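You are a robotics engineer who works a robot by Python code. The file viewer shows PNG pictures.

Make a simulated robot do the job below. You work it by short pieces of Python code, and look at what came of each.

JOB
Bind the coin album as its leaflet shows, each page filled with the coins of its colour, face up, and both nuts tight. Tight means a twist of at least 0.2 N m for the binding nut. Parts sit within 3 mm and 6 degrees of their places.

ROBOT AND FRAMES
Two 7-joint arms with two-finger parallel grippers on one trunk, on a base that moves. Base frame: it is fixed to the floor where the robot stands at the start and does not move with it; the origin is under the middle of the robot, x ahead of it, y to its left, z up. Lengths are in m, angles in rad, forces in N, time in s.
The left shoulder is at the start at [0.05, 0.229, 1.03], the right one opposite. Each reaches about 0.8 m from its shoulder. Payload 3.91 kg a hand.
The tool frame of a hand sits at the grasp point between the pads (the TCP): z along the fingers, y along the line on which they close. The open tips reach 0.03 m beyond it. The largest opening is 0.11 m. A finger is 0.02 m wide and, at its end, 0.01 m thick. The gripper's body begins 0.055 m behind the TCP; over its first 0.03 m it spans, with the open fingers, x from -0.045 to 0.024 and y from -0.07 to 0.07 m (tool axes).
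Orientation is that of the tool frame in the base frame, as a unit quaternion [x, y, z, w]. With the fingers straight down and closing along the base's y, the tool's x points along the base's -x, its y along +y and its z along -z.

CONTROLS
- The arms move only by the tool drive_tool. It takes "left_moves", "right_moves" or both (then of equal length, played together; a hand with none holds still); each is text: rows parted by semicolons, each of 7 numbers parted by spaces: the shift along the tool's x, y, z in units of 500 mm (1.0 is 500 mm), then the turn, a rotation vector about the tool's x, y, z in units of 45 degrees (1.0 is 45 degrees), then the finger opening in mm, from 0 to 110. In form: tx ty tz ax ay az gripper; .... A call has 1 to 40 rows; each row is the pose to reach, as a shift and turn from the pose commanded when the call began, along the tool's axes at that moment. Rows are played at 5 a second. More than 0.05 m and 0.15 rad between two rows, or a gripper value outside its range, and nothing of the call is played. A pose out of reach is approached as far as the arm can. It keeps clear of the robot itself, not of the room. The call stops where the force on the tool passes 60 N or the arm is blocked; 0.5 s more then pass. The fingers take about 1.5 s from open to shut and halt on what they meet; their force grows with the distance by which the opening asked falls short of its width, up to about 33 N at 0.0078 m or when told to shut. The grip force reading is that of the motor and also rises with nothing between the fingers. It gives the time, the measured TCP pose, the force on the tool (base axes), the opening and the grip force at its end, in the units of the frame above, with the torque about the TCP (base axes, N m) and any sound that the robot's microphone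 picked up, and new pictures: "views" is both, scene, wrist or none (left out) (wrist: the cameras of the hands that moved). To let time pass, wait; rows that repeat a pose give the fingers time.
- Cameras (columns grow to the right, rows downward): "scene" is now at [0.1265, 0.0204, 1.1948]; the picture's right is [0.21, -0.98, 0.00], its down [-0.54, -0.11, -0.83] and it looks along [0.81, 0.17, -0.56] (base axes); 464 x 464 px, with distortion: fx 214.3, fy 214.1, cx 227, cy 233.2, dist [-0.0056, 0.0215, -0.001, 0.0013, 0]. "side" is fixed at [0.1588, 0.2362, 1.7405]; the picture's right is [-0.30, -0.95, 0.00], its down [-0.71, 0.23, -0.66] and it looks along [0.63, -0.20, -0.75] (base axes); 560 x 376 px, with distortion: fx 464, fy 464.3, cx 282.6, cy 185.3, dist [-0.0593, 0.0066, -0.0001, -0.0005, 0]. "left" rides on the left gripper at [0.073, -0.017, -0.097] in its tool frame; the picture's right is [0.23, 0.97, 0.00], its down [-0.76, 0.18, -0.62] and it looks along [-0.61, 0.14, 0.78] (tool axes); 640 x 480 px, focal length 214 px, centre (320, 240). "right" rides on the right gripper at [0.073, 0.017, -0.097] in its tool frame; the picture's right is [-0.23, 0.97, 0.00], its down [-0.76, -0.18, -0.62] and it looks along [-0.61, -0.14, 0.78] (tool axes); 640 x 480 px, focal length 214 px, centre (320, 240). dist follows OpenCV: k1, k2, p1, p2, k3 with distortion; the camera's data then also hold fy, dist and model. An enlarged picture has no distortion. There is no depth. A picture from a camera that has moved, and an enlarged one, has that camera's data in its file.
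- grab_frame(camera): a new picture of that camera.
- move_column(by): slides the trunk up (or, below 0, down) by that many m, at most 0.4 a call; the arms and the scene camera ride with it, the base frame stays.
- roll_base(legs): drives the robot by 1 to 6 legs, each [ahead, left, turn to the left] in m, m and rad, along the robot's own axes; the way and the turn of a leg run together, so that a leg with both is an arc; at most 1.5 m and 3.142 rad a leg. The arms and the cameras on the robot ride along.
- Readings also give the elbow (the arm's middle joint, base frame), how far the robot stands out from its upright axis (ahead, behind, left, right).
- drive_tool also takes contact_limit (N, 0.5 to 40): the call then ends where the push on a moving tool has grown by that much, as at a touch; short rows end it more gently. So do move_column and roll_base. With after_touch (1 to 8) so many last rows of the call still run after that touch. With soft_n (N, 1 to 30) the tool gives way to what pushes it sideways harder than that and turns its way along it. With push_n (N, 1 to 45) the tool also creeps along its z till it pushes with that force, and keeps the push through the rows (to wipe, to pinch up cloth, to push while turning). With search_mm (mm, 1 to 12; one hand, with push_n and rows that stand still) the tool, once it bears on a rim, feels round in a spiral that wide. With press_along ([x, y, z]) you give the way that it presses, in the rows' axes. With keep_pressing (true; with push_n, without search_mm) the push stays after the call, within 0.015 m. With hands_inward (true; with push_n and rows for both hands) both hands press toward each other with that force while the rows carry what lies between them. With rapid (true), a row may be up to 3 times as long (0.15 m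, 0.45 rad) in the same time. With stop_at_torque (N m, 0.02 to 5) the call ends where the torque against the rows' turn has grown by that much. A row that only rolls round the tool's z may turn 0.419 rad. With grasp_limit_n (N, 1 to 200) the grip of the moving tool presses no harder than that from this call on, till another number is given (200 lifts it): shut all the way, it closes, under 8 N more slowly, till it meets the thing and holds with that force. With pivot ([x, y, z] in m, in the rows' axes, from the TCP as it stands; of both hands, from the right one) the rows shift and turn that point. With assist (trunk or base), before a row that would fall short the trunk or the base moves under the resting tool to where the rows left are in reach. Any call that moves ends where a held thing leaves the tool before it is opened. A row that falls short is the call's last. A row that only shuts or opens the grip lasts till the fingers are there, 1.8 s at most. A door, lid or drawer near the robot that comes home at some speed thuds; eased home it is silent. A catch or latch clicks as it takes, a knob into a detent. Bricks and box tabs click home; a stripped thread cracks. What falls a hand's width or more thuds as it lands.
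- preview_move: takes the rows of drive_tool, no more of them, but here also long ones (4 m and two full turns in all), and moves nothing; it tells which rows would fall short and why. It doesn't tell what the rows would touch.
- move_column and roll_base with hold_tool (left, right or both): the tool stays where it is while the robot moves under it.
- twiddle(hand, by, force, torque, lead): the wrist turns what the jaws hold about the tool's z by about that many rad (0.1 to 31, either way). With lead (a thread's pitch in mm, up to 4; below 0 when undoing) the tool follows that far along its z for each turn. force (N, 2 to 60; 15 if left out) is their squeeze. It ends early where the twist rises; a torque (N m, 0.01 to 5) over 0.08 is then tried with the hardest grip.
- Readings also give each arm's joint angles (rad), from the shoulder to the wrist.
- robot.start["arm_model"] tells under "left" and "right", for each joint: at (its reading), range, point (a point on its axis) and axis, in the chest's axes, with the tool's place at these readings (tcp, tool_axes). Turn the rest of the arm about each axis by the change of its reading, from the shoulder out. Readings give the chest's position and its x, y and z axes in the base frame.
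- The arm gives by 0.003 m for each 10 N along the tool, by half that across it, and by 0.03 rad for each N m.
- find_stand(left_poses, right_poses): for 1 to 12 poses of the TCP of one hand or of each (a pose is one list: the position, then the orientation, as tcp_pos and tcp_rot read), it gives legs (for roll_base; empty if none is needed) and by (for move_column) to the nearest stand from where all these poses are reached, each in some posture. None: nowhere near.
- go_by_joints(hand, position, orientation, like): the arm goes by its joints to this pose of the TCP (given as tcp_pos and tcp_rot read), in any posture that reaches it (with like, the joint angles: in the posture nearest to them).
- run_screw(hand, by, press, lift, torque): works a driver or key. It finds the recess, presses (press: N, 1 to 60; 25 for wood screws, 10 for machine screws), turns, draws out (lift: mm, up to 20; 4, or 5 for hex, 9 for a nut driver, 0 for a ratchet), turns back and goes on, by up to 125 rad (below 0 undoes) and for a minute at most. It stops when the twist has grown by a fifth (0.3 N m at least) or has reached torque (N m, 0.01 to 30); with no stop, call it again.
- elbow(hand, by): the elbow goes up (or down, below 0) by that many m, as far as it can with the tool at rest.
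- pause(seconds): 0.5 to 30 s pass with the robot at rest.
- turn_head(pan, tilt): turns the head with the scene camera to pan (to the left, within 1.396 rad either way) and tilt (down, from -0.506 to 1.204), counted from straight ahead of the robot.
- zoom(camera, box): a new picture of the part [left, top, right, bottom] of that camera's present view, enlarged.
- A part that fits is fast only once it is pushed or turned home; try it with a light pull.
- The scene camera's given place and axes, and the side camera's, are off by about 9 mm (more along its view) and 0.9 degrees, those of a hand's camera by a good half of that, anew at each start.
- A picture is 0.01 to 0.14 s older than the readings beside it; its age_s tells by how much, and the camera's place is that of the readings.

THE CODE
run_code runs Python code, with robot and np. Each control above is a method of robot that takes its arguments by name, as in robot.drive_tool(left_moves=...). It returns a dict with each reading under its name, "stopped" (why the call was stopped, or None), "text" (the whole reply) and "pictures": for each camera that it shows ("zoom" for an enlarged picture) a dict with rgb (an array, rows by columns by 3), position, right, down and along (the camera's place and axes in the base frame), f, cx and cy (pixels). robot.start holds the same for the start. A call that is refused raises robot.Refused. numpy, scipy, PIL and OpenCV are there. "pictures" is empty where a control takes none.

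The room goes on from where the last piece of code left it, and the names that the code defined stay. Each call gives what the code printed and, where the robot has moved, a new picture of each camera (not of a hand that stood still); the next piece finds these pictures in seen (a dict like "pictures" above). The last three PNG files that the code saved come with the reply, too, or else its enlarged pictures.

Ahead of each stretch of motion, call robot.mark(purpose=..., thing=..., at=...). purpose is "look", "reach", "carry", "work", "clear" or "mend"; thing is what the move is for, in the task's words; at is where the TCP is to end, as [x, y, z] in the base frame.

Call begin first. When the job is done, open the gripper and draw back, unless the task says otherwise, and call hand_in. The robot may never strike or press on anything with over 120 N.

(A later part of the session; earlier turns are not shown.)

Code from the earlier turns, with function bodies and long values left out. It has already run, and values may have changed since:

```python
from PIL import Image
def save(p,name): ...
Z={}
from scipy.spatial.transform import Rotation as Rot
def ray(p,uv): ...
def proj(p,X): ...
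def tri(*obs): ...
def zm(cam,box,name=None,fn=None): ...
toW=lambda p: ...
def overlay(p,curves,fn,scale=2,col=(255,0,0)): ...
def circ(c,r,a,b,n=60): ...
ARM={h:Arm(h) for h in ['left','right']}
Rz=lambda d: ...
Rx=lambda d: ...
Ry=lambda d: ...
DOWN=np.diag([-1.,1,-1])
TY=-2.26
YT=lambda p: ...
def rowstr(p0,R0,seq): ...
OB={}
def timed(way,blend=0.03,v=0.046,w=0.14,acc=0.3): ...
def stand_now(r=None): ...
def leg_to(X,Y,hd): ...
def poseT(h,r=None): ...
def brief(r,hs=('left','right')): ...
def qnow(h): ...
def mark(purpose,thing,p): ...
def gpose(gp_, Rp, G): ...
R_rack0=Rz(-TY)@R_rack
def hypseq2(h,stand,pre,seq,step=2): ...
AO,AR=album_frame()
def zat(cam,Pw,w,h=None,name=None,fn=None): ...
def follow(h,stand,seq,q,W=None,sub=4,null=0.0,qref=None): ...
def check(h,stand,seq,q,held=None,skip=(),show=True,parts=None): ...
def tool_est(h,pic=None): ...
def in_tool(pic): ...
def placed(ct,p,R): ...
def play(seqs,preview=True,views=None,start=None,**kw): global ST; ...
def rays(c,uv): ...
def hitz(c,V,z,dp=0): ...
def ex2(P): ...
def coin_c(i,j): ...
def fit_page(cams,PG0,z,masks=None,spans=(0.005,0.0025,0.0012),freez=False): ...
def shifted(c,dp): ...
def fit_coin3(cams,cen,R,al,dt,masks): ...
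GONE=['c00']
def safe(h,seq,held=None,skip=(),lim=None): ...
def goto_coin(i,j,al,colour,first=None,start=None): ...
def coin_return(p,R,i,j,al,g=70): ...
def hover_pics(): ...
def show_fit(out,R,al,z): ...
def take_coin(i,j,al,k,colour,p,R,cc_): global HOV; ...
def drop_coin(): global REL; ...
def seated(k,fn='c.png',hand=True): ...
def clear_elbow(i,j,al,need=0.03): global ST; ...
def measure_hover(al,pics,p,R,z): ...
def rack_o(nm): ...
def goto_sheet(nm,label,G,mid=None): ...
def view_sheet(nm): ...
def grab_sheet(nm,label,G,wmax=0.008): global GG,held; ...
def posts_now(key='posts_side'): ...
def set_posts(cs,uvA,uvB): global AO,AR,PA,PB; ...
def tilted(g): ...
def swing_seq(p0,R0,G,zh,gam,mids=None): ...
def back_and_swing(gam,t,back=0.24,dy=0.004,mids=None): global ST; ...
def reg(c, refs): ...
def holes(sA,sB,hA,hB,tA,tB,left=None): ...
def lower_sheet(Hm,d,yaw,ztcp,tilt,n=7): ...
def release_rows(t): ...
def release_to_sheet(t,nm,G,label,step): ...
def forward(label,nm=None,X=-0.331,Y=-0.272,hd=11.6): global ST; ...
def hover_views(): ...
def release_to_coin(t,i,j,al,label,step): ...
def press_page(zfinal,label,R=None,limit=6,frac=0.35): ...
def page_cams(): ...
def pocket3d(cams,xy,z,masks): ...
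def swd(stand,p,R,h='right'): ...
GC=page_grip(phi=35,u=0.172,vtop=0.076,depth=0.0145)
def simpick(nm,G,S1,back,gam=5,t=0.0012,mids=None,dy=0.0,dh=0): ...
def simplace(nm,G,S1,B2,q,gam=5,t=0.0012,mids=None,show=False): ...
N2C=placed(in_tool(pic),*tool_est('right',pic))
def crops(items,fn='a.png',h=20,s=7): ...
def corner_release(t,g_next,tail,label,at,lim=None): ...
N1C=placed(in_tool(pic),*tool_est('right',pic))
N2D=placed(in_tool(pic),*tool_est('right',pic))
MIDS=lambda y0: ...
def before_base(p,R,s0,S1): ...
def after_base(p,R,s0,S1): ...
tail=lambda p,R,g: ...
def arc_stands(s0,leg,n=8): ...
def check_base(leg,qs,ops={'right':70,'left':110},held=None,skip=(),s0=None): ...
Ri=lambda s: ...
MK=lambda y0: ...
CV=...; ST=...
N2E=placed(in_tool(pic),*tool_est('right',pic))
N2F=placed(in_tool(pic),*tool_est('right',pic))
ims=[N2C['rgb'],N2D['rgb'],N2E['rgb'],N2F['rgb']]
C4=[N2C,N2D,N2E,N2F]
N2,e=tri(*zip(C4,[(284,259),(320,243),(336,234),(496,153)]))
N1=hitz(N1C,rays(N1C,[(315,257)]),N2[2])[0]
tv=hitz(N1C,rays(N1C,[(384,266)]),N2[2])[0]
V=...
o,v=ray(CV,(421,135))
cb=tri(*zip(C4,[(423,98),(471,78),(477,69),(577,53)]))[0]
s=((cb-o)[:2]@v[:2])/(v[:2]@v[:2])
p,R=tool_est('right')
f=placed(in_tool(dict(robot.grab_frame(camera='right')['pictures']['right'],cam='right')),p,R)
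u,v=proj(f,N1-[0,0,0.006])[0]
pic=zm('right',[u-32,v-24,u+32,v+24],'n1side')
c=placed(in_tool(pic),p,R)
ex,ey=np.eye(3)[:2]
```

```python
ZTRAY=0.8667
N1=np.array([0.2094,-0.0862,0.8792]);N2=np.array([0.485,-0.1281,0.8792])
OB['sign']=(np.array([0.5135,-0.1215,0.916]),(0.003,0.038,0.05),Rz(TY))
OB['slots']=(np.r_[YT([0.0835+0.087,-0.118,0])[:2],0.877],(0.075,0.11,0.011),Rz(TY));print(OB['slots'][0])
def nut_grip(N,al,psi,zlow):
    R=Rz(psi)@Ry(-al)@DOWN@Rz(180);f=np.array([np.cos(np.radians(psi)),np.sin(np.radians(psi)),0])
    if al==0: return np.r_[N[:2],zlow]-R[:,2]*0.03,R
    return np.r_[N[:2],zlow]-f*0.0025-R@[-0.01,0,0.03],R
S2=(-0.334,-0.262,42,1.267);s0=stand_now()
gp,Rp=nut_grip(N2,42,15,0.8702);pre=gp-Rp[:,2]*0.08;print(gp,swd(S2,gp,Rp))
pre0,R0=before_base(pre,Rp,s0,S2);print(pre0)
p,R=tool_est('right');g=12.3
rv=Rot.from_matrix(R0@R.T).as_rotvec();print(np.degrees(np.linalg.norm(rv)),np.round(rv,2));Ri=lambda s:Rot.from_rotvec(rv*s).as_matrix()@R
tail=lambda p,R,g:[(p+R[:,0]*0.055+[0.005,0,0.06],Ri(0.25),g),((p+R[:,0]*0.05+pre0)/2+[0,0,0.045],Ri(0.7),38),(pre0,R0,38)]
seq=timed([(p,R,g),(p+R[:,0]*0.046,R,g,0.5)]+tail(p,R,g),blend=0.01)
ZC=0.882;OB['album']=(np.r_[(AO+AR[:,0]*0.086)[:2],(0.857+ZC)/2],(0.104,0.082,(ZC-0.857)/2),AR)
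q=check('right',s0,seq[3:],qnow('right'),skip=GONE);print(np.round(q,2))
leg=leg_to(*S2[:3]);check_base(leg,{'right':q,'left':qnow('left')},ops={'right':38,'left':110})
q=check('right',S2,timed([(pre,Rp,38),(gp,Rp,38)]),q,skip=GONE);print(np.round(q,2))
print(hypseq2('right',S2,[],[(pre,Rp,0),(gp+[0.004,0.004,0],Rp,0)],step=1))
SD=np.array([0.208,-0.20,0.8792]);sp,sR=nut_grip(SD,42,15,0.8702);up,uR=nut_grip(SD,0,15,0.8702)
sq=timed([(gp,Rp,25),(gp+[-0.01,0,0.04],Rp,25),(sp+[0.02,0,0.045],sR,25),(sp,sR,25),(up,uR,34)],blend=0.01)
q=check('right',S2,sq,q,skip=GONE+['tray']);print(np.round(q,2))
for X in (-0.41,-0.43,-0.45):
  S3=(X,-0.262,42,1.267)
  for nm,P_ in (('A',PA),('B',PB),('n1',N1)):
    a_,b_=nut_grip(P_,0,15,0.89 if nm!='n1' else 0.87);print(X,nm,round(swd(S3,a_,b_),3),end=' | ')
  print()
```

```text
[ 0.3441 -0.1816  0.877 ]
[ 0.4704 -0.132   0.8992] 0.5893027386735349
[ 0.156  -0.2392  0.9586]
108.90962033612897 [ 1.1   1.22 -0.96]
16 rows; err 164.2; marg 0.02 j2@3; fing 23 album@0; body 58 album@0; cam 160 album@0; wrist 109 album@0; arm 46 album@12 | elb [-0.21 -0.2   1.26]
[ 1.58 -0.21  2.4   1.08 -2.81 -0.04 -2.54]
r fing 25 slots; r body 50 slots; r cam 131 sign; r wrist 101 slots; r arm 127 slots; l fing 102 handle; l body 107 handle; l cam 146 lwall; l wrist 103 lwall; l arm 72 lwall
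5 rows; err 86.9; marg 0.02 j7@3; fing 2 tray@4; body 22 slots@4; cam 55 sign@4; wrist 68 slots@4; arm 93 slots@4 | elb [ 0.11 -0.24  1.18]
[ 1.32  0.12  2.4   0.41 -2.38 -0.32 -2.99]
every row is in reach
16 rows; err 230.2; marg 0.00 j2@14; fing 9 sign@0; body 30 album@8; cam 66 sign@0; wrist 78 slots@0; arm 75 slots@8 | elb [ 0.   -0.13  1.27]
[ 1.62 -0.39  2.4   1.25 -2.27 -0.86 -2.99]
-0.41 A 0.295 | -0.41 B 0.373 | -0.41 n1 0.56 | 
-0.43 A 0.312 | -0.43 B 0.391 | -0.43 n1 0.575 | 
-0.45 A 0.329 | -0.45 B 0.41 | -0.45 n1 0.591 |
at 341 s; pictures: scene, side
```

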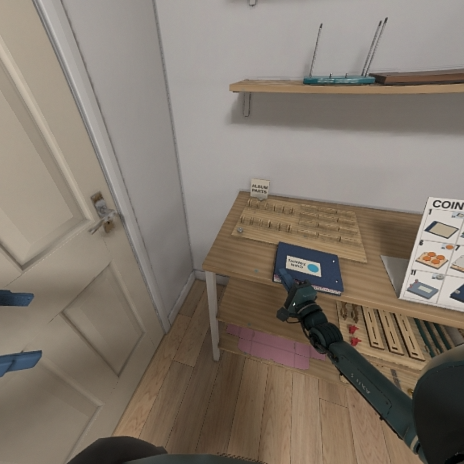

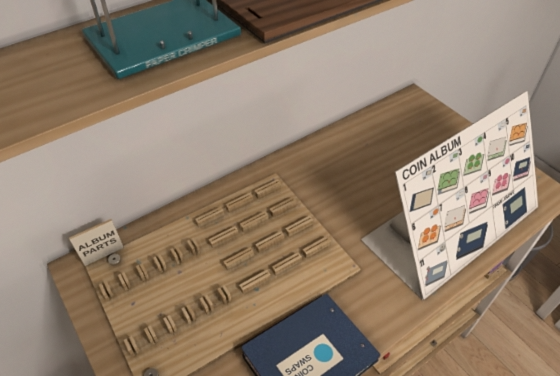

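```python
p,R=tool_est('right');pre=gp-Rp[:,2]*0.08+[0,0,0.02];pre0,R0=before_base(pre,Rp,s0,S2)
def try_tail(tail,show=True):
    seq=timed([(p,R,g),(p+R[:,0]*0.046,R,g,0.5)]+tail(p,R,g),blend=0.01)
    Q=follow('right',s0,seq,qnow('right'))
    if show: print(np.round(Q[::2],2))
    q=check('right',s0,seq,qnow('right'),skip=GONE+['album']);print(robot.preview_move(right_moves=rowstr(p,R,seq))['text'][:200]);return q
T1=lambda p,R,g:[(*gpose((-0.01,-0.225,0.96),Rz(90)@Rx(-55)@R_rack0,GC),g),(*gpose((0.06,-0.23,0.985),Rz(50)@Rx(-15)@R_rack0,GC),38),(pre0,R0,38)]
q=try_tail(T1)
q=check('right',S2,timed([(pre,Rp,38),(gp,Rp,38)]),q,skip=GONE);print(np.round(q,2))
sq=timed([(gp,Rp,25),(gp+[-0.01,0,0.04],Rp,25),(sp+[0.02,0,0.045],sR,25),(sp,sR,25),(up,uR,34)],blend=0.01)
q=check('right',S2,sq,q,skip=GONE+['tray']);print(np.round(q,2))
```

```text
[[-0.25  0.41 -0.07  1.57 -2.53 -0.32 -1.71]
 [-0.26  0.29 -0.03  1.67 -2.54 -0.19 -1.8 ]
 [-0.25  0.13  0.17  1.89 -2.55  0.35 -1.79]
 [-0.11  0.08  0.28  2.04 -2.67  0.89 -1.59]
 [ 0.04 -0.    0.33  2.04 -2.83  1.14 -1.36]
 [ 0.11  0.3   0.13  1.98 -2.86  1.24 -0.76]
 [ 0.26  0.33  0.09  1.89 -2.86  1.42 -0.51]
 [ 0.38  0.36  0.06  1.75 -2.86  1.48 -0.26]
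 [ 0.46  0.48 -0.1   1.59 -2.86  1.34  0.12]
 [ 0.58  0.57 -0.29  1.42 -2.86  1.24  0.47]
 [ 0.66  0.59 -0.39  1.3  -2.86  1.19  0.65]]
22 rows; err 0.1; marg 0.00 j5@13; fing 21 table@0; body 40 table@0; cam 147 table@0; wrist 92 table@0; arm 124 table@0 | elb [-0.19 -0.46  1.07]
every row is in reach
6 rows; err 0.0; marg 0.00 j5@0; fing 2 tray@5; body 22 slots@5; cam 55 sign@5; wrist 68 slots@5; arm 97 slots@5 | elb [ 0.11 -0.34  1.1 ]
[ 0.86  0.44 -0.51  0.67 -2.86  0.79  0.59]
16 rows; err 2.0; marg 0.00 j5@3; fing 9 sign@0; body 30 album@8; cam 66 sign@0; wrist 78 slots@0; arm 56 leaflet@6 | elb [ 0.15 -0.47  1.21]
[ 1.25  1.01 -1.7   1.66 -1.79  1.19  1.18]
at 341 s; pictures: scene, side
```

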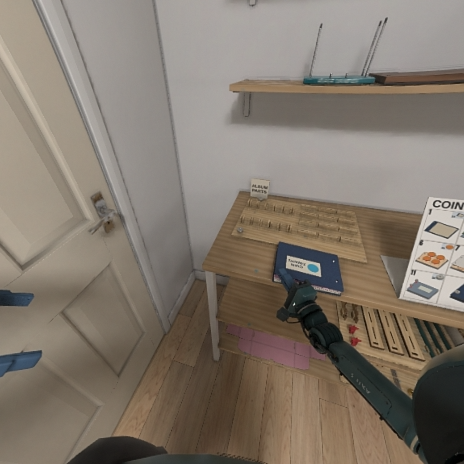

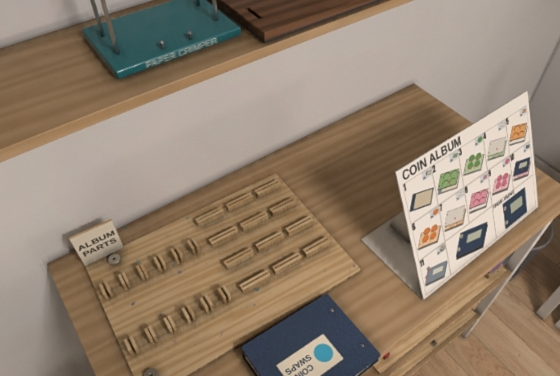

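```python
p,R=tool_est('right');g=12.5;x=R[:,0];p1=p+[0,0,0.002]
way=[(p1,R,g),(p1+x*0.02,R,g,0.35),(p1+x*0.047,R,g,0.5)]+T1(p1,R,g)
seq=[(p1,R,0),(p1,R,g),(p1,R,g)]+timed(way,blend=0.01)
seq=[(p_,R_,g_ if g_<=g+0.01 else 38) for p_,R_,g_ in seq]
k=next(i for i,s in enumerate(seq) if np.linalg.norm(s[0]-p)>0.045)
if safe('right',seq[k:],lim={'fing':0.003,'body':0.008}):
    mark('clear','front cover',pre0);r=play({'right':seq},start={'right':(p,R)},views='none')
    if r is not None:
        brief(ST,['right']);zat('side',toW(AO+0.05*AR[:,0]),150,fn='a.png');zat('scene',toW(AO+0.07*AR[:,0]),90,fn='c.png');zat('left',toW(AO+0.09*AR[:,0]),90,fn='b.png')
```

```text
20 rows; err 0.0; marg 0.00 j5@15; fing 15 album@0; body 51 album@0; cam 156 album@0; wrist 100 album@0; arm 133 album@0 | elb [-0.19 -0.46  1.07]
t 346.9 stopped: None stand [-0.605 -0.265 35.137  1.267]
right T [ 0.1554 -0.2416  0.9787] z [ 0.6644  0.0898 -0.742 ] w 0.0383 gf 0.0 F [-0.4 -0.5  0.1] M [ 0.01 -0.01 -0.02] q [0.679, 0.595, -0.419, 1.283, -2.864, 1.182, 0.689] elb [-0.19 -0.46  1.08]
>> right joints allow a turn about the tool's z of: [2.269, -4.363]
at 347 s; pictures: scene, right, side, a.png, c.png, b.png
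```

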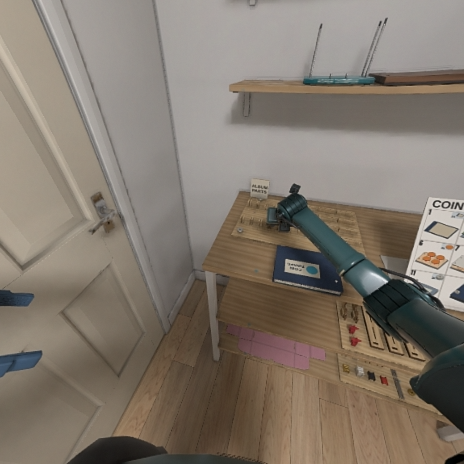

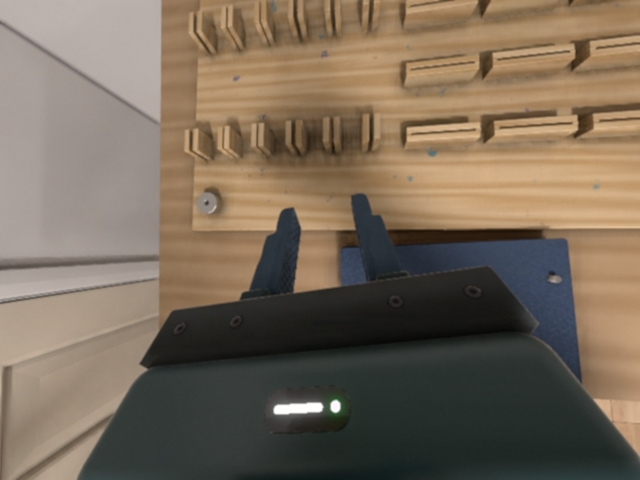

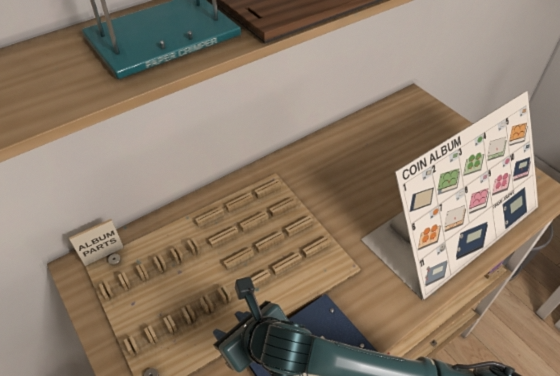

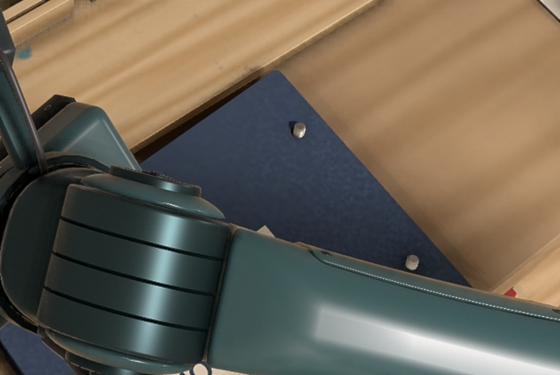

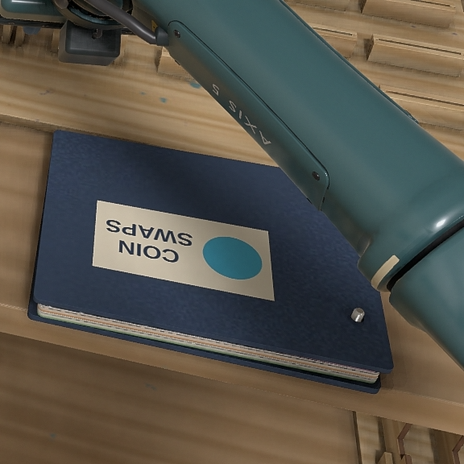

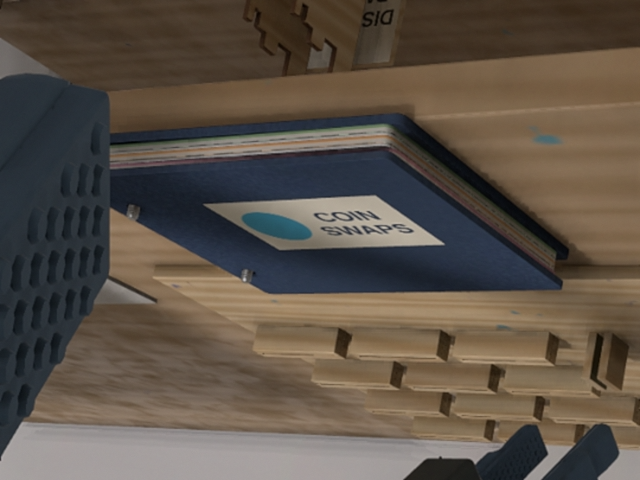

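```python
leg=leg_to(-0.333,-0.262,42)
m=check_base(leg,{'right':qnow('right'),'left':qnow('left')},ops={'right':38,'left':110})
def see_nut(N,h='right',w=36,key='nutpic',fn='a.png'):
    p,R=tool_est(h);f=placed(in_tool(dict(robot.grab_frame(camera=h)['pictures'][h],cam=h)),p,R);u,v=proj(f,N)[0]
    pic=zm(h,[u-w,v-w*0.75,u+w,v+w*0.75],key);c=placed(in_tool(pic),p,R);ex,ey=np.eye(3)[:2]
    overlay(c,[circ(N,0.0128,ex,ey),circ(N,0.0033,ex,ey)],fn,scale=1);return p,R,c
if m>0.015:
    mark('reach','nut',gp);ST=robot.roll_base(legs=[leg]);brief(ST,['right','left'])
    p,R,c=see_nut(N2);cs=posts_now();save(Z['posts_side'],'b.png')
```

```text
r fing 56 sign; r body 102 slots; r cam 134 wall; r wrist 147 slots; r arm 135 posts; l fing 102 handle; l body 107 handle; l cam 146 lwall; l wrist 103 lwall; l arm 72 lwall
t 349.3 stopped: None stand [-0.33  -0.263 41.712  1.269]
right T [ 0.4216 -0.1509  0.9792] z [ 0.6513  0.1643 -0.7408] w 0.0383 gf 0.0 F [-0.1 -0.5  0.2] M [-0.02 -0.    0.01] q [0.679, 0.593, -0.419, 1.285, -2.864, 1.183, 0.688] elb [ 0.1  -0.41  1.07]
left T [-0.1823  0.142   1.1177] z [ 0.5911 -0.3093 -0.745 ] w 0.11 gf 0.1 F [0.3 0.4 0.4] M [ 0.04  0.02 -0.04] q [1.651, 1.405, -1.689, 2.243, -1.262, 0.862, 2.641] elb [-0.6   0.21  1.27]
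at 349 s; pictures: scene, right, left, side, a.png, b.png
```

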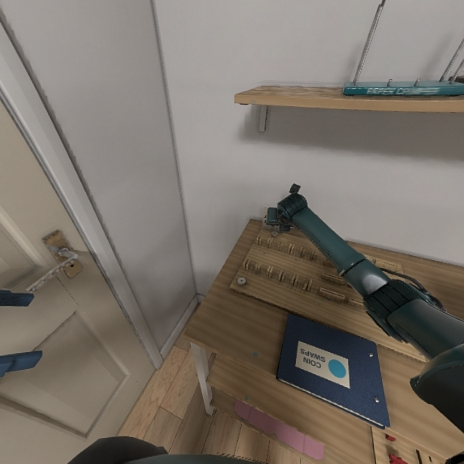

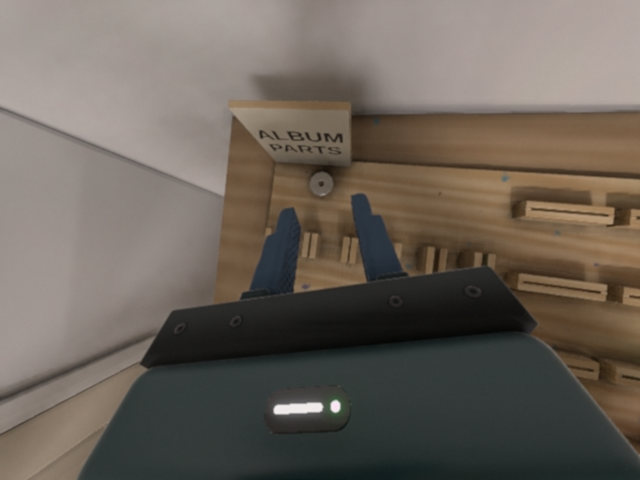

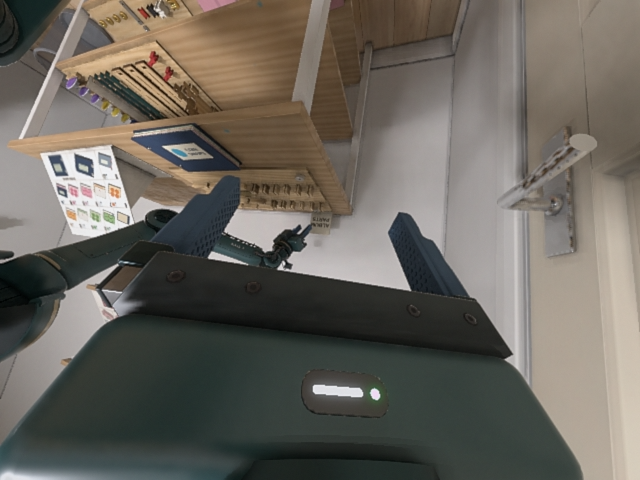

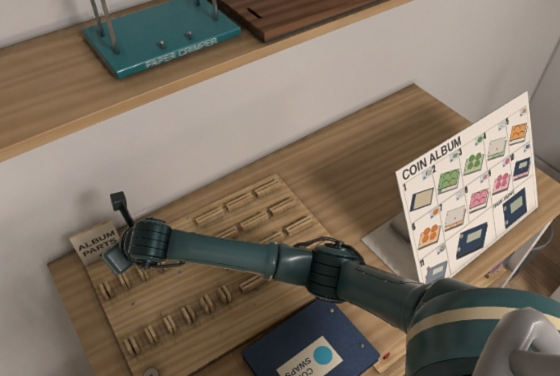

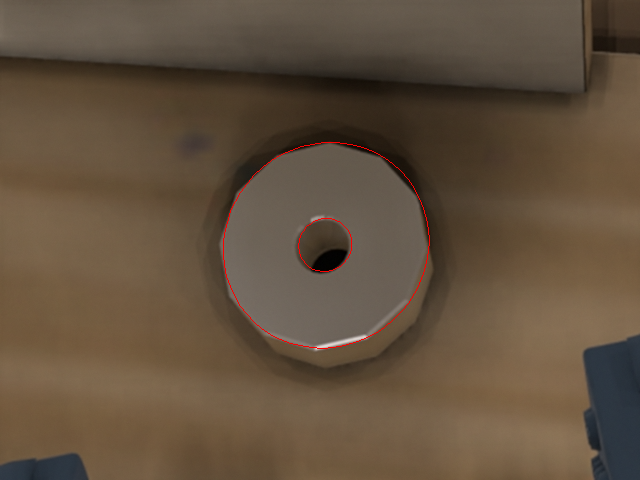

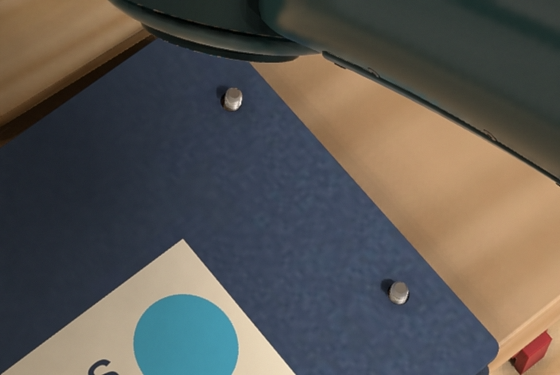

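```python
N2=hitz(c,rays(c,[(323.5,245)]),0.8792)[0];print(N2)
set_posts(cs,(400.2,287.3),(234.3,93.3))
gp,Rp=nut_grip(N2,42,15,0.8702)
seq=timed([(p,R,38),(gp-Rp[:,2]*0.03+[0,0,0.003],Rp,38,0.5),(gp,Rp,38,0.3)],blend=0.01)+[(gp,Rp,0)]
if safe('right',seq[:-1],lim={'fing':0.001}):
    mark('reach','nut',gp);r=play({'right':seq},start={'right':(p,R)},views='none',grasp_limit_n=200);brief(ST,['right'])
    if not ST['stopped'] and 0.021<ST['right_gripper_width']<0.027:
        p1=gp+[-0.03,-0.008,0.045];mark('carry','nut',(0.205,-0.30,0.9))
        r=play({'right':timed([(gp,Rp,0),(gp+[-0.004,0,0.02],Rp,0,0.5),(p1,Rp,0)],blend=0.008)},start={'right':(gp,Rp)},views='none');brief(ST,['right'])
        p,R,c=see_nut(N2+p1-gp,w=45)
```

```text
[ 0.485  -0.1279  0.8792]
posts [ 0.0271 -0.4355  0.8877] [ 0.1168 -0.4353  0.8877] 0.08964429152012536
7 rows; err 0.0; marg 0.00 j5@0; fing 2 tray@6; body 22 slots@6; cam 55 sign@6; wrist 68 slots@6; arm 97 slots@6 | elb [ 0.11 -0.34  1.1 ]
t 351.7 stopped: None stand [-0.333 -0.264 41.72   1.27 ]
right T [ 0.4715 -0.1335  0.9076] z [ 0.6577  0.1706 -0.7337] w 0.0001 gf 25.4 F [-0.4 -3.7 12. ] M [-0.16 -0.17 -0.1 ] q [0.925, 0.517, -0.805, 0.695, -2.707, 0.763, 0.738] elb [ 0.12 -0.35  1.11]
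>> right joints allow a turn about the tool's z of: [2.443, -4.014]
at 352 s; pictures: scene, right, side
```

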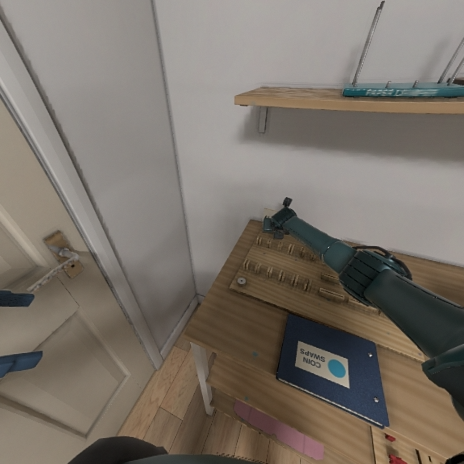

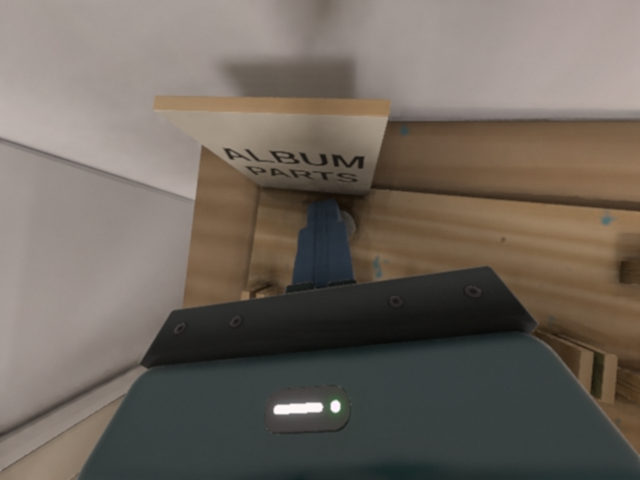

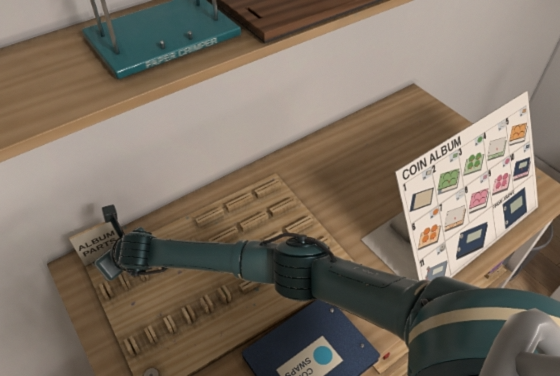

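```python
zm('right',[270,175,390,265],'miss','b.png')
p1=gp+[-0.018,-0.005,0.034]
rows=[(gp+[0,0,0.012],Rp,0),(gp+[-0.006,-0.002,0.022],Rp,0),(p1,Rp,0),(p1,Rp,42)]
mark('mend','nut',p1);r=play({'right':rows},start={'right':(gp,Rp)},views='none');brief(ST,['right'])
p,R,c=see_nut(N2,w=50)
```

```text
t 353.1 stopped: None stand [-0.331 -0.263 41.72   1.269]
right T [ 0.4533 -0.1383  0.933 ] z [ 0.6445  0.1723 -0.745 ] w 0.0417 gf 0.1 F [-0.2 -0.  -0.3] M [-0.   -0.03  0.01] q [0.895, 0.635, -0.857, 0.953, -2.667, 0.904, 0.827] elb [ 0.13 -0.39  1.12]
>> right joints allow a turn about the tool's z of: [2.269, -4.363]
at 353 s; pictures: scene, right, side, b.png, a.png
```

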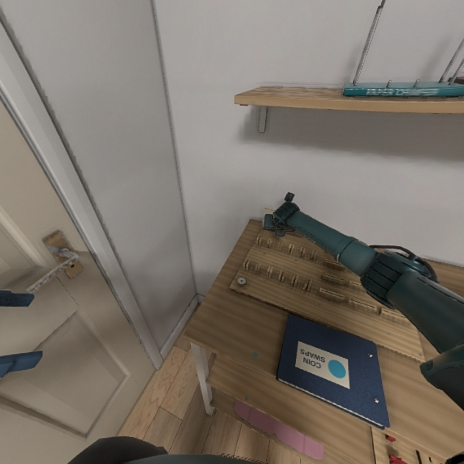

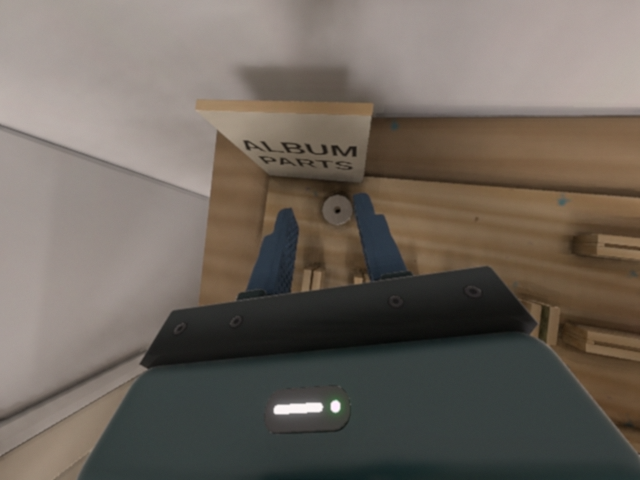

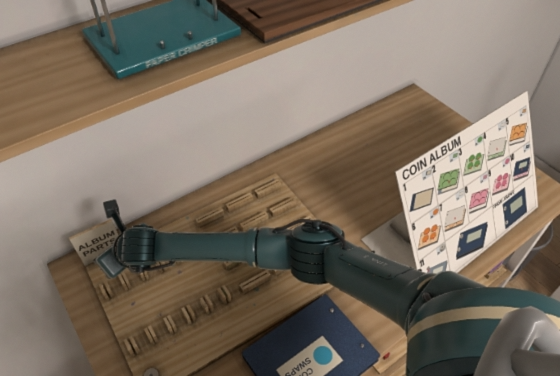

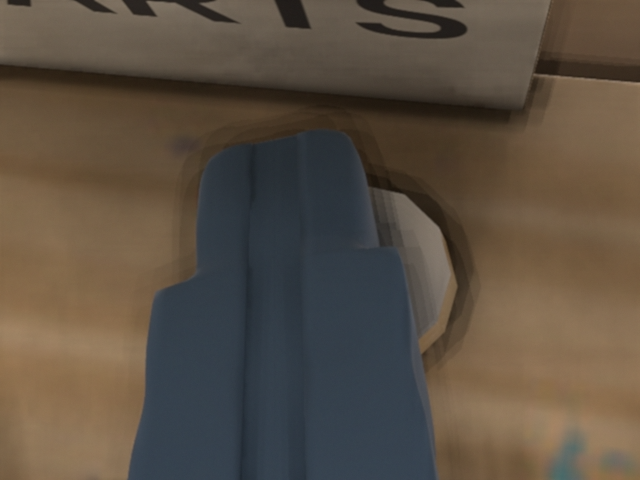

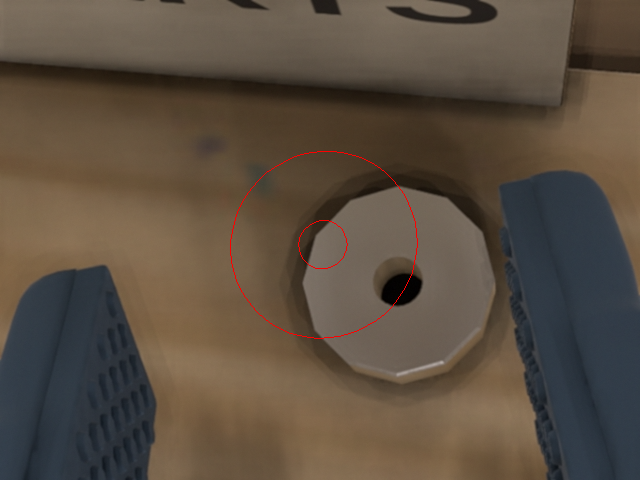

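```python
N2=hitz(c,rays(c,[(398.5,281.5)]),0.8792)[0];print(N2)
gp,Rp=nut_grip(N2,42,15,0.8700)
seq=timed([(p,R,42),(gp+[-0.008,-0.002,0.02],Rp,42,0.3),(gp,Rp,42,0.2)],blend=0.006)
if safe('right',seq,lim={'fing':0.001}):
    mark('reach','nut',gp);r=play({'right':seq},start={'right':(p,R)},views='none');brief(ST,['right'])
    p,R,c=see_nut(N2,w=55);print(p-gp);zat('left',toW(N2),30,fn='b.png')
```

```text
[ 0.4806 -0.1386  0.8792]
5 rows; err 0.0; marg 0.20 j5@0; fing 2 tray@4; body 22 slots@4; cam 60 sign@4; wrist 67 slots@4; arm 97 slots@4 | elb [ 0.13 -0.37  1.11]
t 354.5 stopped: None stand [-0.331 -0.263 41.72   1.269]
right T [ 0.465  -0.1435  0.8976] z [ 0.6441  0.173  -0.7451] w 0.0417 gf 0.0 F [0.1 0.1 0.6] M [-0.01  0.03  0.03] q [0.901, 0.569, -0.866, 0.759, -2.658, 0.768, 0.777] elb [ 0.13 -0.37  1.11]
>> right joints allow a turn about the tool's z of: [2.269, -4.189]
[-0.0002 -0.0013 -0.001 ]
at 355 s; pictures: scene, right, side, a.png, b.png
```

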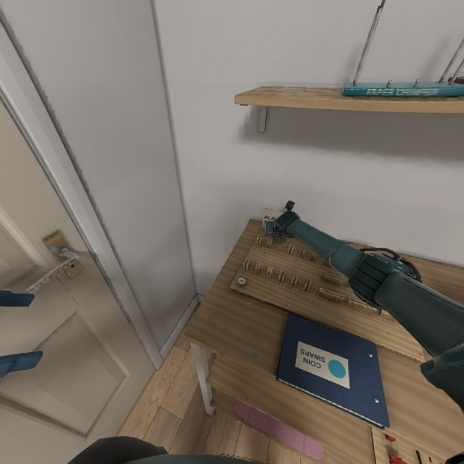

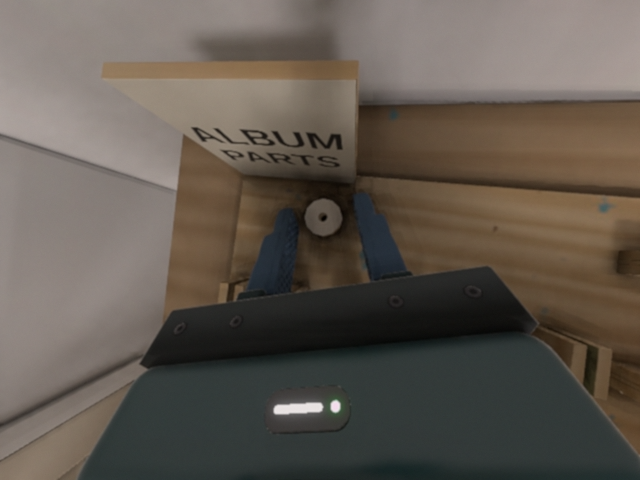

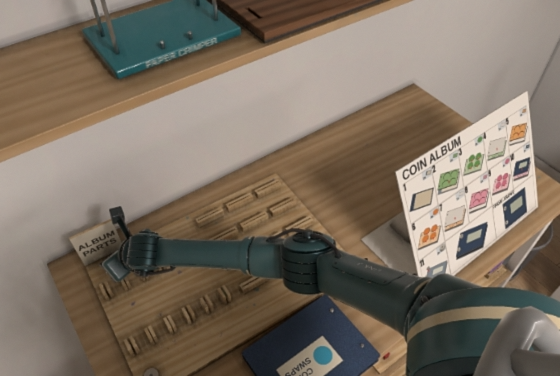

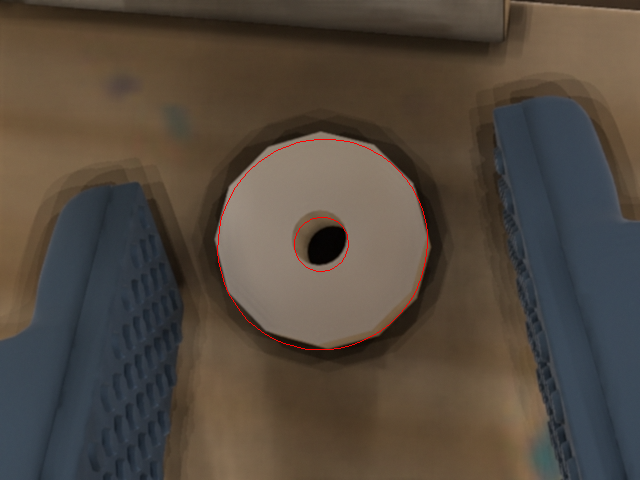

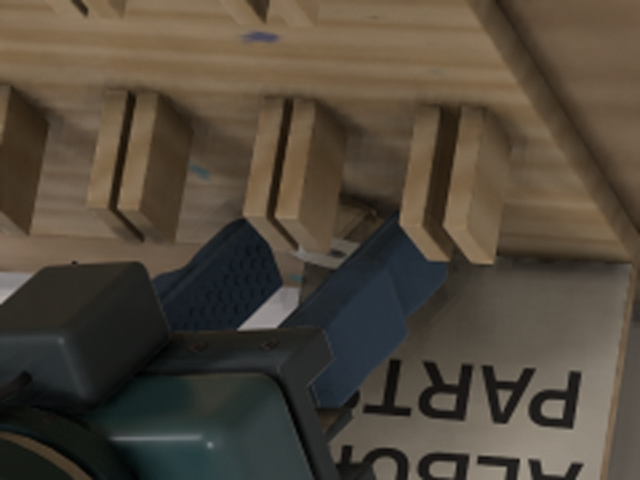

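```python
r=play({'right':[(gp,Rp,0)]},start={'right':(gp,Rp)},views='none',grasp_limit_n=15);brief(ST,['right'])
if not ST['stopped'] and 0.021<ST['right_gripper_width']<0.027:
    p1=gp+[-0.035,-0.01,0.055];mark('carry','nut',(0.205,-0.30,0.9))
    r=play({'right':timed([(gp,Rp,0),(gp+[-0.004,0,0.02],Rp,0,0.5),(p1,Rp,0)],blend=0.008)},start={'right':(gp,Rp)},views='none');brief(ST,['right'])
    p,R,c=see_nut(N2+p1-gp,w=45);zat('left',toW(N2+p1-gp),30,fn='b.png')
```

```text
t 356.0 stopped: None stand [-0.331 -0.263 41.72   1.269]
right T [ 0.4647 -0.1432  0.8977] z [ 0.6441  0.173  -0.7451] w 0.024 gf 12.7 F [-0.   0.9 -0.4] M [-0.04 -0.02 -0.01] q [0.901, 0.569, -0.866, 0.761, -2.66, 0.768, 0.778] elb [ 0.13 -0.37  1.11]
>> right joints allow a turn about the tool's z of: [2.269, -4.189]
t 357.5 stopped: None stand [-0.331 -0.263 41.72   1.269]
right T [ 0.4304 -0.1526  0.9533] z [ 0.6441  0.173  -0.7451] w 0.0234 gf 12.9 F [ 0.9 -0.5 -0.3] M [ 0.03 -0.02  0.01] q [0.831, 0.745, -0.84, 1.19, -2.665, 1.012, 0.899] elb [ 0.13 -0.42  1.12]
>> right joints allow a turn about the tool's z of: [2.269, -4.538]
at 357 s; pictures: scene, right, side, a.png, b.png
```

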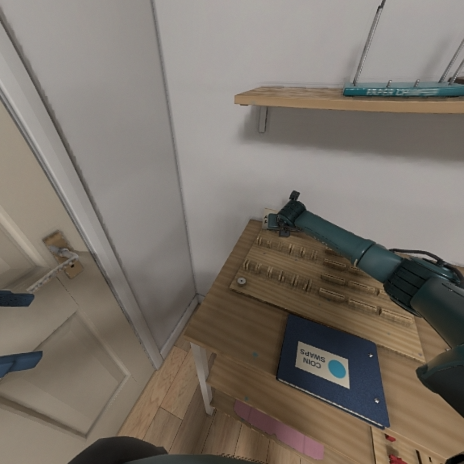

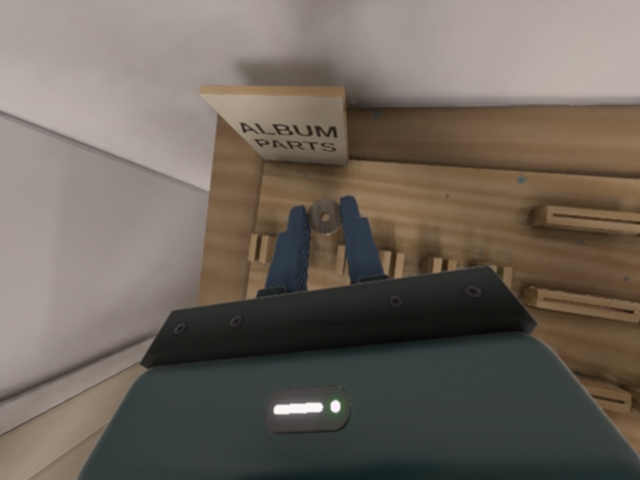

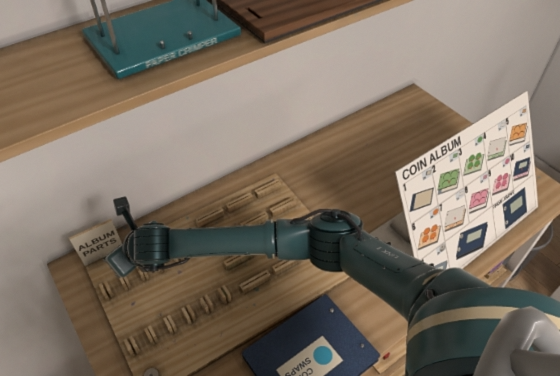

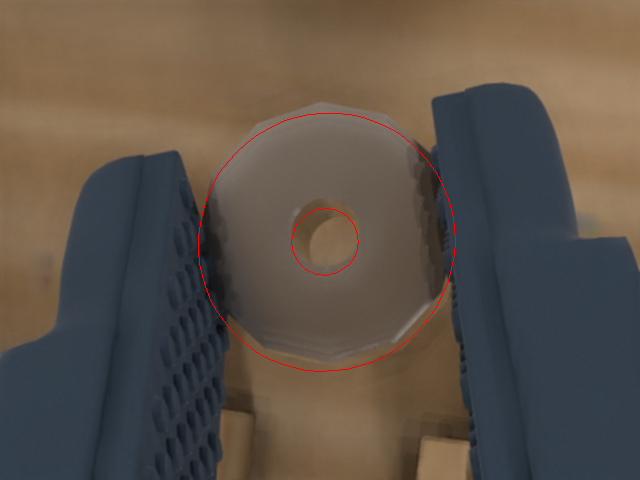

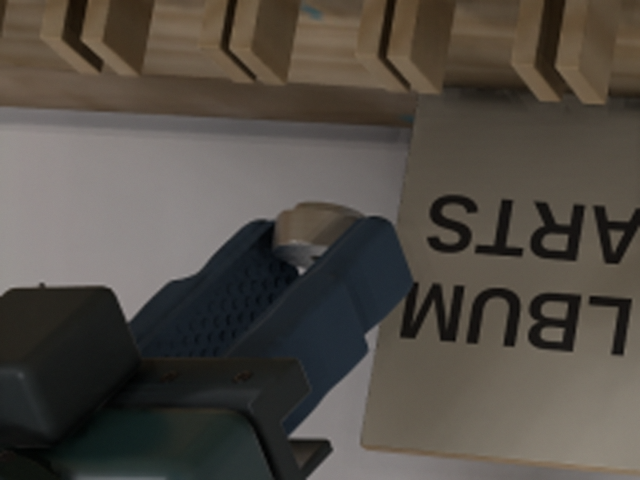

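```python
nt=hitz(c,rays(c,[(325,231)]),N2[2]+0.055)[0];NH=R.T@(nt-p);print('nut top in tool',np.round(NH*1000,1))
s0=stand_now();S3=(-0.43,-0.262,s0[2],s0[3]);p3,R3=after_base(p,R,s0,S3)
SD=np.array([0.207,-0.29,0.8792]);sR=R3;sp=SD-sR@NH
up,uR=nut_grip(SD,0,15,0.8702)
sq=timed([(p3,R3,24),(sp+[0,0,0.04],sR,24),(sp,sR,24),(up,uR,34)],blend=0.01)
q=check('right',S3,sq,qnow('right'),skip=GONE+['tray']);print(np.round(q,2))
for psi in (15,-20,50):
    bp,bR=nut_grip(PB,0,psi,0.893)
    q1=check('right',S3,timed([(up,uR,24),(up+[0,0,0.035],uR,24),(bp+[0,0,0.015],bR,24),(bp,bR,24)]),q,skip=GONE+['tray','posts']);print(psi,'B',np.round(q1,2))
n1p,n1R=nut_grip(N1,0,25,0.8702);bp,bR=nut_grip(PB,0,15,0.893);ap,aR=nut_grip(PA,0,15,0.893)
q1=follow('right',S3,timed([(up,uR,24),(up+[0,0,0.035],uR,24),(bp+[0,0,0.015],bR,24),(bp,bR,24)]),q)[-1]
q2=check('right',S3,timed([(bp,bR,34),(bp+[0,0,0.03],bR,34),(np.array([0.21,-0.33,0.96]),bR,34),(n1p+[0,0,0.05],n1R,34),(n1p,n1R,34)]),q1,skip=GONE+['tray','posts']);print('n1',np.round(q2,2))
q3=check('right',S3,timed([(n1p,n1R,24),(n1p+[0,0,0.05],n1R,24),(np.array([0.21,-0.35,0.96]),bR,34),(ap+[0.03,0,0.03],aR,24),(ap,aR,24)]),q2,skip=GONE+['tray','posts']);print('A',np.round(q3,2))
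pl,Rl=after_base(*tool_est('left'),s0,S3);print(pl,Rl.round(2))
low=min([np.array([sx*0.01,sy*0.01,0.03]) for sx in(-1,1) for sy in(-1,1)],key=lambda v:(Rl@v)[2]);print(low)
PP=np.array([0.06,-0.285,0.882]);lp=PP-Rl@low
ql=check('left',S3,timed([(pl,Rl,0),(lp+[0,0,0.04],Rl,0),(lp,Rl,0)]),qnow('left'),skip=GONE);print(np.round(ql,2),swd(S3,lp,Rl,'left'))
print('left cam at',lp+Rl@[0.073,-0.017,-0.097])
```

```text
nut top in tool [-0.4 -0.  26. ]
14 rows; err 0.0; marg 0.06 j5@5; fing 10 table@8; body 36 album@6; cam 95 slots@13; wrist 84 album@6; arm 115 album@6 | elb [ 0.02 -0.52  1.14]
[ 0.66  1.04 -0.82  1.39 -1.97  1.42  0.68]
9 rows; err 0.0; marg 0.53 j6@1; fing 16 album@8; body 83 slots@0; cam 103 slots@0; wrist 122 leaflet@8; arm 120 leaflet@2 | elb [-0.03 -0.63  1.29]
15 B [ 0.28  1.69 -0.91  1.88 -1.66  0.93  0.74]
9 rows; err 0.0; marg 0.53 j6@1; fing 16 album@8; body 84 slots@0; cam 105 slots@0; wrist 122 leaflet@8; arm 120 leaflet@2 | elb [-0.03 -0.63  1.29]
-20 B [ 0.25  1.69 -0.89  1.88 -1.66  0.93  1.35]
9 rows; err 0.0; marg 0.53 j6@1; fing 16 album@8; body 84 slots@0; cam 105 slots@0; wrist 122 leaflet@8; arm 120 leaflet@2 | elb [-0.03 -0.63  1.29]
50 B [ 0.3   1.69 -0.93  1.88 -1.66  0.94  0.13]
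14 rows; err 0.0; marg 0.37 j6@8; fing 13 table@13; body 68 slots@13; cam 95 slots@13; wrist 119 slots@13; arm 121 leaflet@4 | elb [ 0.02 -0.32  1.13]
n1 [ 1.02  0.44 -0.92  0.81 -2.19  1.48  0.52]
15 rows; err 0.0; marg 0.31 j4@14; fing 16 album@14; body 78 slots@0; cam 105 slots@0; wrist 129 slots@0; arm 120 leaflet@7 | elb [-0.04 -0.63  1.34]
A [ 0.17  1.84 -1.01  2.2  -1.88  0.76  1.07]
[-0.2818  0.1424  1.1173] [[-0.66  0.47  0.59]
 [ 0.35  0.88 -0.31]
 [-0.67  0.   -0.75]]
[ 0.01 -0.01  0.03]
17 rows; err 62.3; marg 0.00 j2@12; fing 5 album@16; body 59 album@16; cam 66 album@16; wrist 94 album@16; arm 69 lwall@2 | elb [-0.29 -0.02  1.09]
[ 0.88 -0.4  -1.57  1.04  0.64 -0.78  0.36] 0.5541424450253241
left cam at [-0.0597 -0.23    0.9348]
at 357 s; pictures: none, as the robot has not moved
```

```python
pl0,Rl0=tool_est('left');res=[]
def left_press(PP,al,psi,roll):
    Rl=Rz(psi)@Ry(-al)@DOWN@Rz(roll)
    low=min([np.array([sx*0.01,sy*0.01,0.03]) for sx in(-1,1) for sy in(-1,1)],key=lambda v:(Rl@v)[2]+1e-6*v[1])
    if abs(Rl[2,1])<1e-3: low[1]=0
    return PP-Rl@low,Rl
for S in [(-0.43,-0.262,41.7),(-0.405,-0.262,35),(-0.385,-0.262,30),(-0.362,-0.266,25)]:
    S=S+(s0[3],);pl,Rl_=after_base(pl0,Rl0,s0,S)
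    for al in (25,35,45):
        for psi in (-40,-20,0):
            lp,Rl=left_press(np.array([0.055,-0.28,0.882]),al,psi,0)
            sq=timed([(pl,Rl_,0),(lp+[0,0,0.04],Rl,0),(lp,Rl,0)])
            Q=follow('left',S,sq,qnow('left'));lim=ARM['left'].lim;m=np.minimum(Q-lim[:,0],lim[:,1]-Q)
            ql=check('left',S,sq,qnow('left'),skip=GONE,show=False)
            print(S[:3],al,psi,'err %.1f'%(check.err*1000),'marg %.2f j%d'%(m.min(),m.min(0).argmin()+1),np.round(ql,2),'d %.3f'%swd(S,lp,Rl,'left'),'arm %.0f'%(check.best['arm'][0]*1000))
```

```text
(-0.43, -0.262, 41.7) 25 -40 err 74.2 marg 0.00 j2 [ 0.82 -0.4  -1.35  1.03 -2.34  1.1   2.98] d 0.591 arm 65
(-0.43, -0.262, 41.7) 25 -20 err 203.9 marg 0.03 j7 [ 0.47 -0.29 -1.05  1.29 -2.72  1.17  2.97] d 0.585 arm 64
(-0.43, -0.262, 41.7) 25 0 err 275.9 marg 0.03 j7 [ 1.62 -0.32 -2.42  1.3  -0.43  0.06  2.97] d 0.591 arm 70
(-0.43, -0.262, 41.7) 35 -40 err 69.3 marg 0.00 j2 [ 0.84 -0.4  -1.43  1.    0.82 -0.93 -0.06] d 0.567 arm 65
(-0.43, -0.262, 41.7) 35 -20 err 216.8 marg 0.05 j7 [ 0.75 -0.31 -1.28  1.   -2.25  0.83  2.95] d 0.559 arm 62
(-0.43, -0.262, 41.7) 35 0 err 247.4 marg 0.03 j2 [ 1.6  -0.38 -2.45  1.3  -0.41 -0.11  2.96] d 0.568 arm 69
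(-0.43, -0.262, 41.7) 45 -40 err 38.1 marg 0.00 j2 [ 0.63 -0.4  -1.21  1.03 -2.5   0.85  2.87] d 0.550 arm 57
(-0.43, -0.262, 41.7) 45 -20 err 210.4 marg 0.00 j2 [ 0.94 -0.4  -1.73  1.11  0.47 -0.78  0.78] d 0.540 arm 62
(-0.43, -0.262, 41.7) 45 0 err 298.1 marg 0.01 j2 [ 0.72 -0.39 -1.66  1.11  0.13 -1.14  1.04] d 0.551 arm 64
(-0.405, -0.262, 35) 25 -40 err 86.5 marg 0.00 j2 [ 0.87 -0.4  -1.3   0.92 -2.27  1.13  2.96] d 0.550 arm 47
(-0.405, -0.262, 35) 25 -20 err 227.8 marg 0.02 j7 [ 1.39 -0.13 -2.08  1.17 -1.12  0.45  2.98] d 0.546 arm 47
(-0.405, -0.262, 35) 25 0 err 283.8 marg 0.01 j7 [ 1.69 -0.17 -2.46  1.5  -0.38 -0.06  2.99] d 0.553 arm 49
(-0.405, -0.262, 35) 35 -40 err 91.3 marg 0.00 j2 [ 1.45 -0.4  -2.17  1.2   1.28 -0.46  0.6 ] d 0.526 arm 47
(-0.405, -0.262, 35) 35 -20 err 214.7 marg 0.04 j7 [ 1.38 -0.11 -2.14  1.22 -1.1   0.22  2.97] d 0.521 arm 46
(-0.405, -0.262, 35) 35 0 err 286.7 marg 0.03 j7 [ 1.44 -0.11 -2.27  1.29 -0.72  0.    2.98] d 0.531 arm 50
(-0.405, -0.262, 35) 45 -40 err 35.6 marg 0.00 j2 [ 1.51 -0.4  -2.32  1.3   0.56 -0.26  1.42] d 0.510 arm 48
(-0.405, -0.262, 35) 45 -20 err 204.0 marg 0.05 j7 [ 1.28 -0.1  -2.11  1.21 -1.21  0.07  2.95] d 0.503 arm 45
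(-0.405, -0.262, 35) 45 0 err 108.7 marg 0.00 j2 [ 1.08 -0.4  -1.93  1.26  0.36 -1.11  1.49] d 0.516 arm 50
(-0.385, -0.262, 30) 25 -40 err 47.1 marg 0.00 j2 [ 1.55 -0.4  -2.21  1.25  1.5  -0.58  0.58] d 0.518 arm 36
(-0.385, -0.262, 30) 25 -20 err 183.2 marg 0.01 j3 [ 1.76 -0.28 -2.53  1.46 -0.44  0.02  2.95] d 0.515 arm 39
(-0.385, -0.262, 30) 25 0 err 295.7 marg 0.04 j2 [ 1.2  -0.36 -2.15  0.61 -0.8   0.52  2.88] d 0.524 arm 39
(-0.385, -0.262, 30) 35 -40 err 61.9 marg 0.00 j2 [ 1.64 -0.4  -2.35  1.39  1.02 -0.33  1.15] d 0.495 arm 37
(-0.385, -0.262, 30) 35 -20 err 210.0 marg 0.01 j7 [ 1.58 -0.09 -2.36  1.43 -0.82  0.02  2.99] d 0.491 arm 37
(-0.385, -0.262, 30) 35 0 err 303.3 marg 0.13 j7 [ 1.22 -0.1  -2.12  1.06 -0.84  0.09  2.87] d 0.503 arm 38
(-0.385, -0.262, 30) 45 -40 err 76.2 marg 0.00 j2 [ 1.65 -0.4  -2.45  1.47  0.12 -0.35  2.06] d 0.479 arm 37
(-0.385, -0.262, 30) 45 -20 err 219.0 marg 0.03 j7 [ 1.37  0.01 -2.21  1.36 -1.1  -0.04  2.97] d 0.474 arm 38
(-0.385, -0.262, 30) 45 0 err 315.0 marg 0.01 j7 [ 1.26  0.07 -2.14  1.31 -1.02 -0.11  2.99] d 0.490 arm 37
(-0.362, -0.266, 25) 25 -40 err 82.5 marg 0.00 j7 [ 1.82 -0.38 -2.56  1.46 -0.61  0.11  3.  ] d 0.482 arm 34
(-0.362, -0.266, 25) 25 -20 err 194.0 marg 0.03 j7 [ 1.58 -0.2  -2.34  1.21 -0.69  0.36  2.97] d 0.481 arm 35
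(-0.362, -0.266, 25) 25 0 err 319.9 marg 0.00 j2 [ 1.15 -0.4  -2.15  0.43 -0.84  0.64  2.9 ] d 0.490 arm 36
(-0.362, -0.266, 25) 35 -40 err 107.7 marg 0.02 j7 [ 1.64 -0.2  -2.39  1.38 -0.89  0.14  2.98] d 0.459 arm 34
(-0.362, -0.266, 25) 35 -20 err 213.2 marg 0.04 j7 [ 1.45 -0.16 -2.26  1.16 -0.85  0.24  2.96] d 0.457 arm 35
(-0.362, -0.266, 25) 35 0 err 323.1 marg 0.11 j7 [ 1.17 -0.1  -2.11  0.98 -0.85  0.12  2.89] d 0.471 arm 36
(-0.362, -0.266, 25) 45 -40 err 122.1 marg 0.05 j7 [ 1.49 -0.1  -2.3   1.36 -1.08  0.02  2.95] d 0.445 arm 34
(-0.362, -0.266, 25) 45 -20 err 117.0 marg 0.05 j3 [ 1.57 -0.32 -2.34  1.66  0.39 -0.84  2.01] d 0.442 arm 35
(-0.362, -0.266, 25) 45 0 err 144.0 marg 0.06 j3 [ 1.21 -0.23 -2.04  1.57  0.37 -1.29  1.79] d 0.460 arm 37
at 357 s; pictures: none, as the robot has not moved
```

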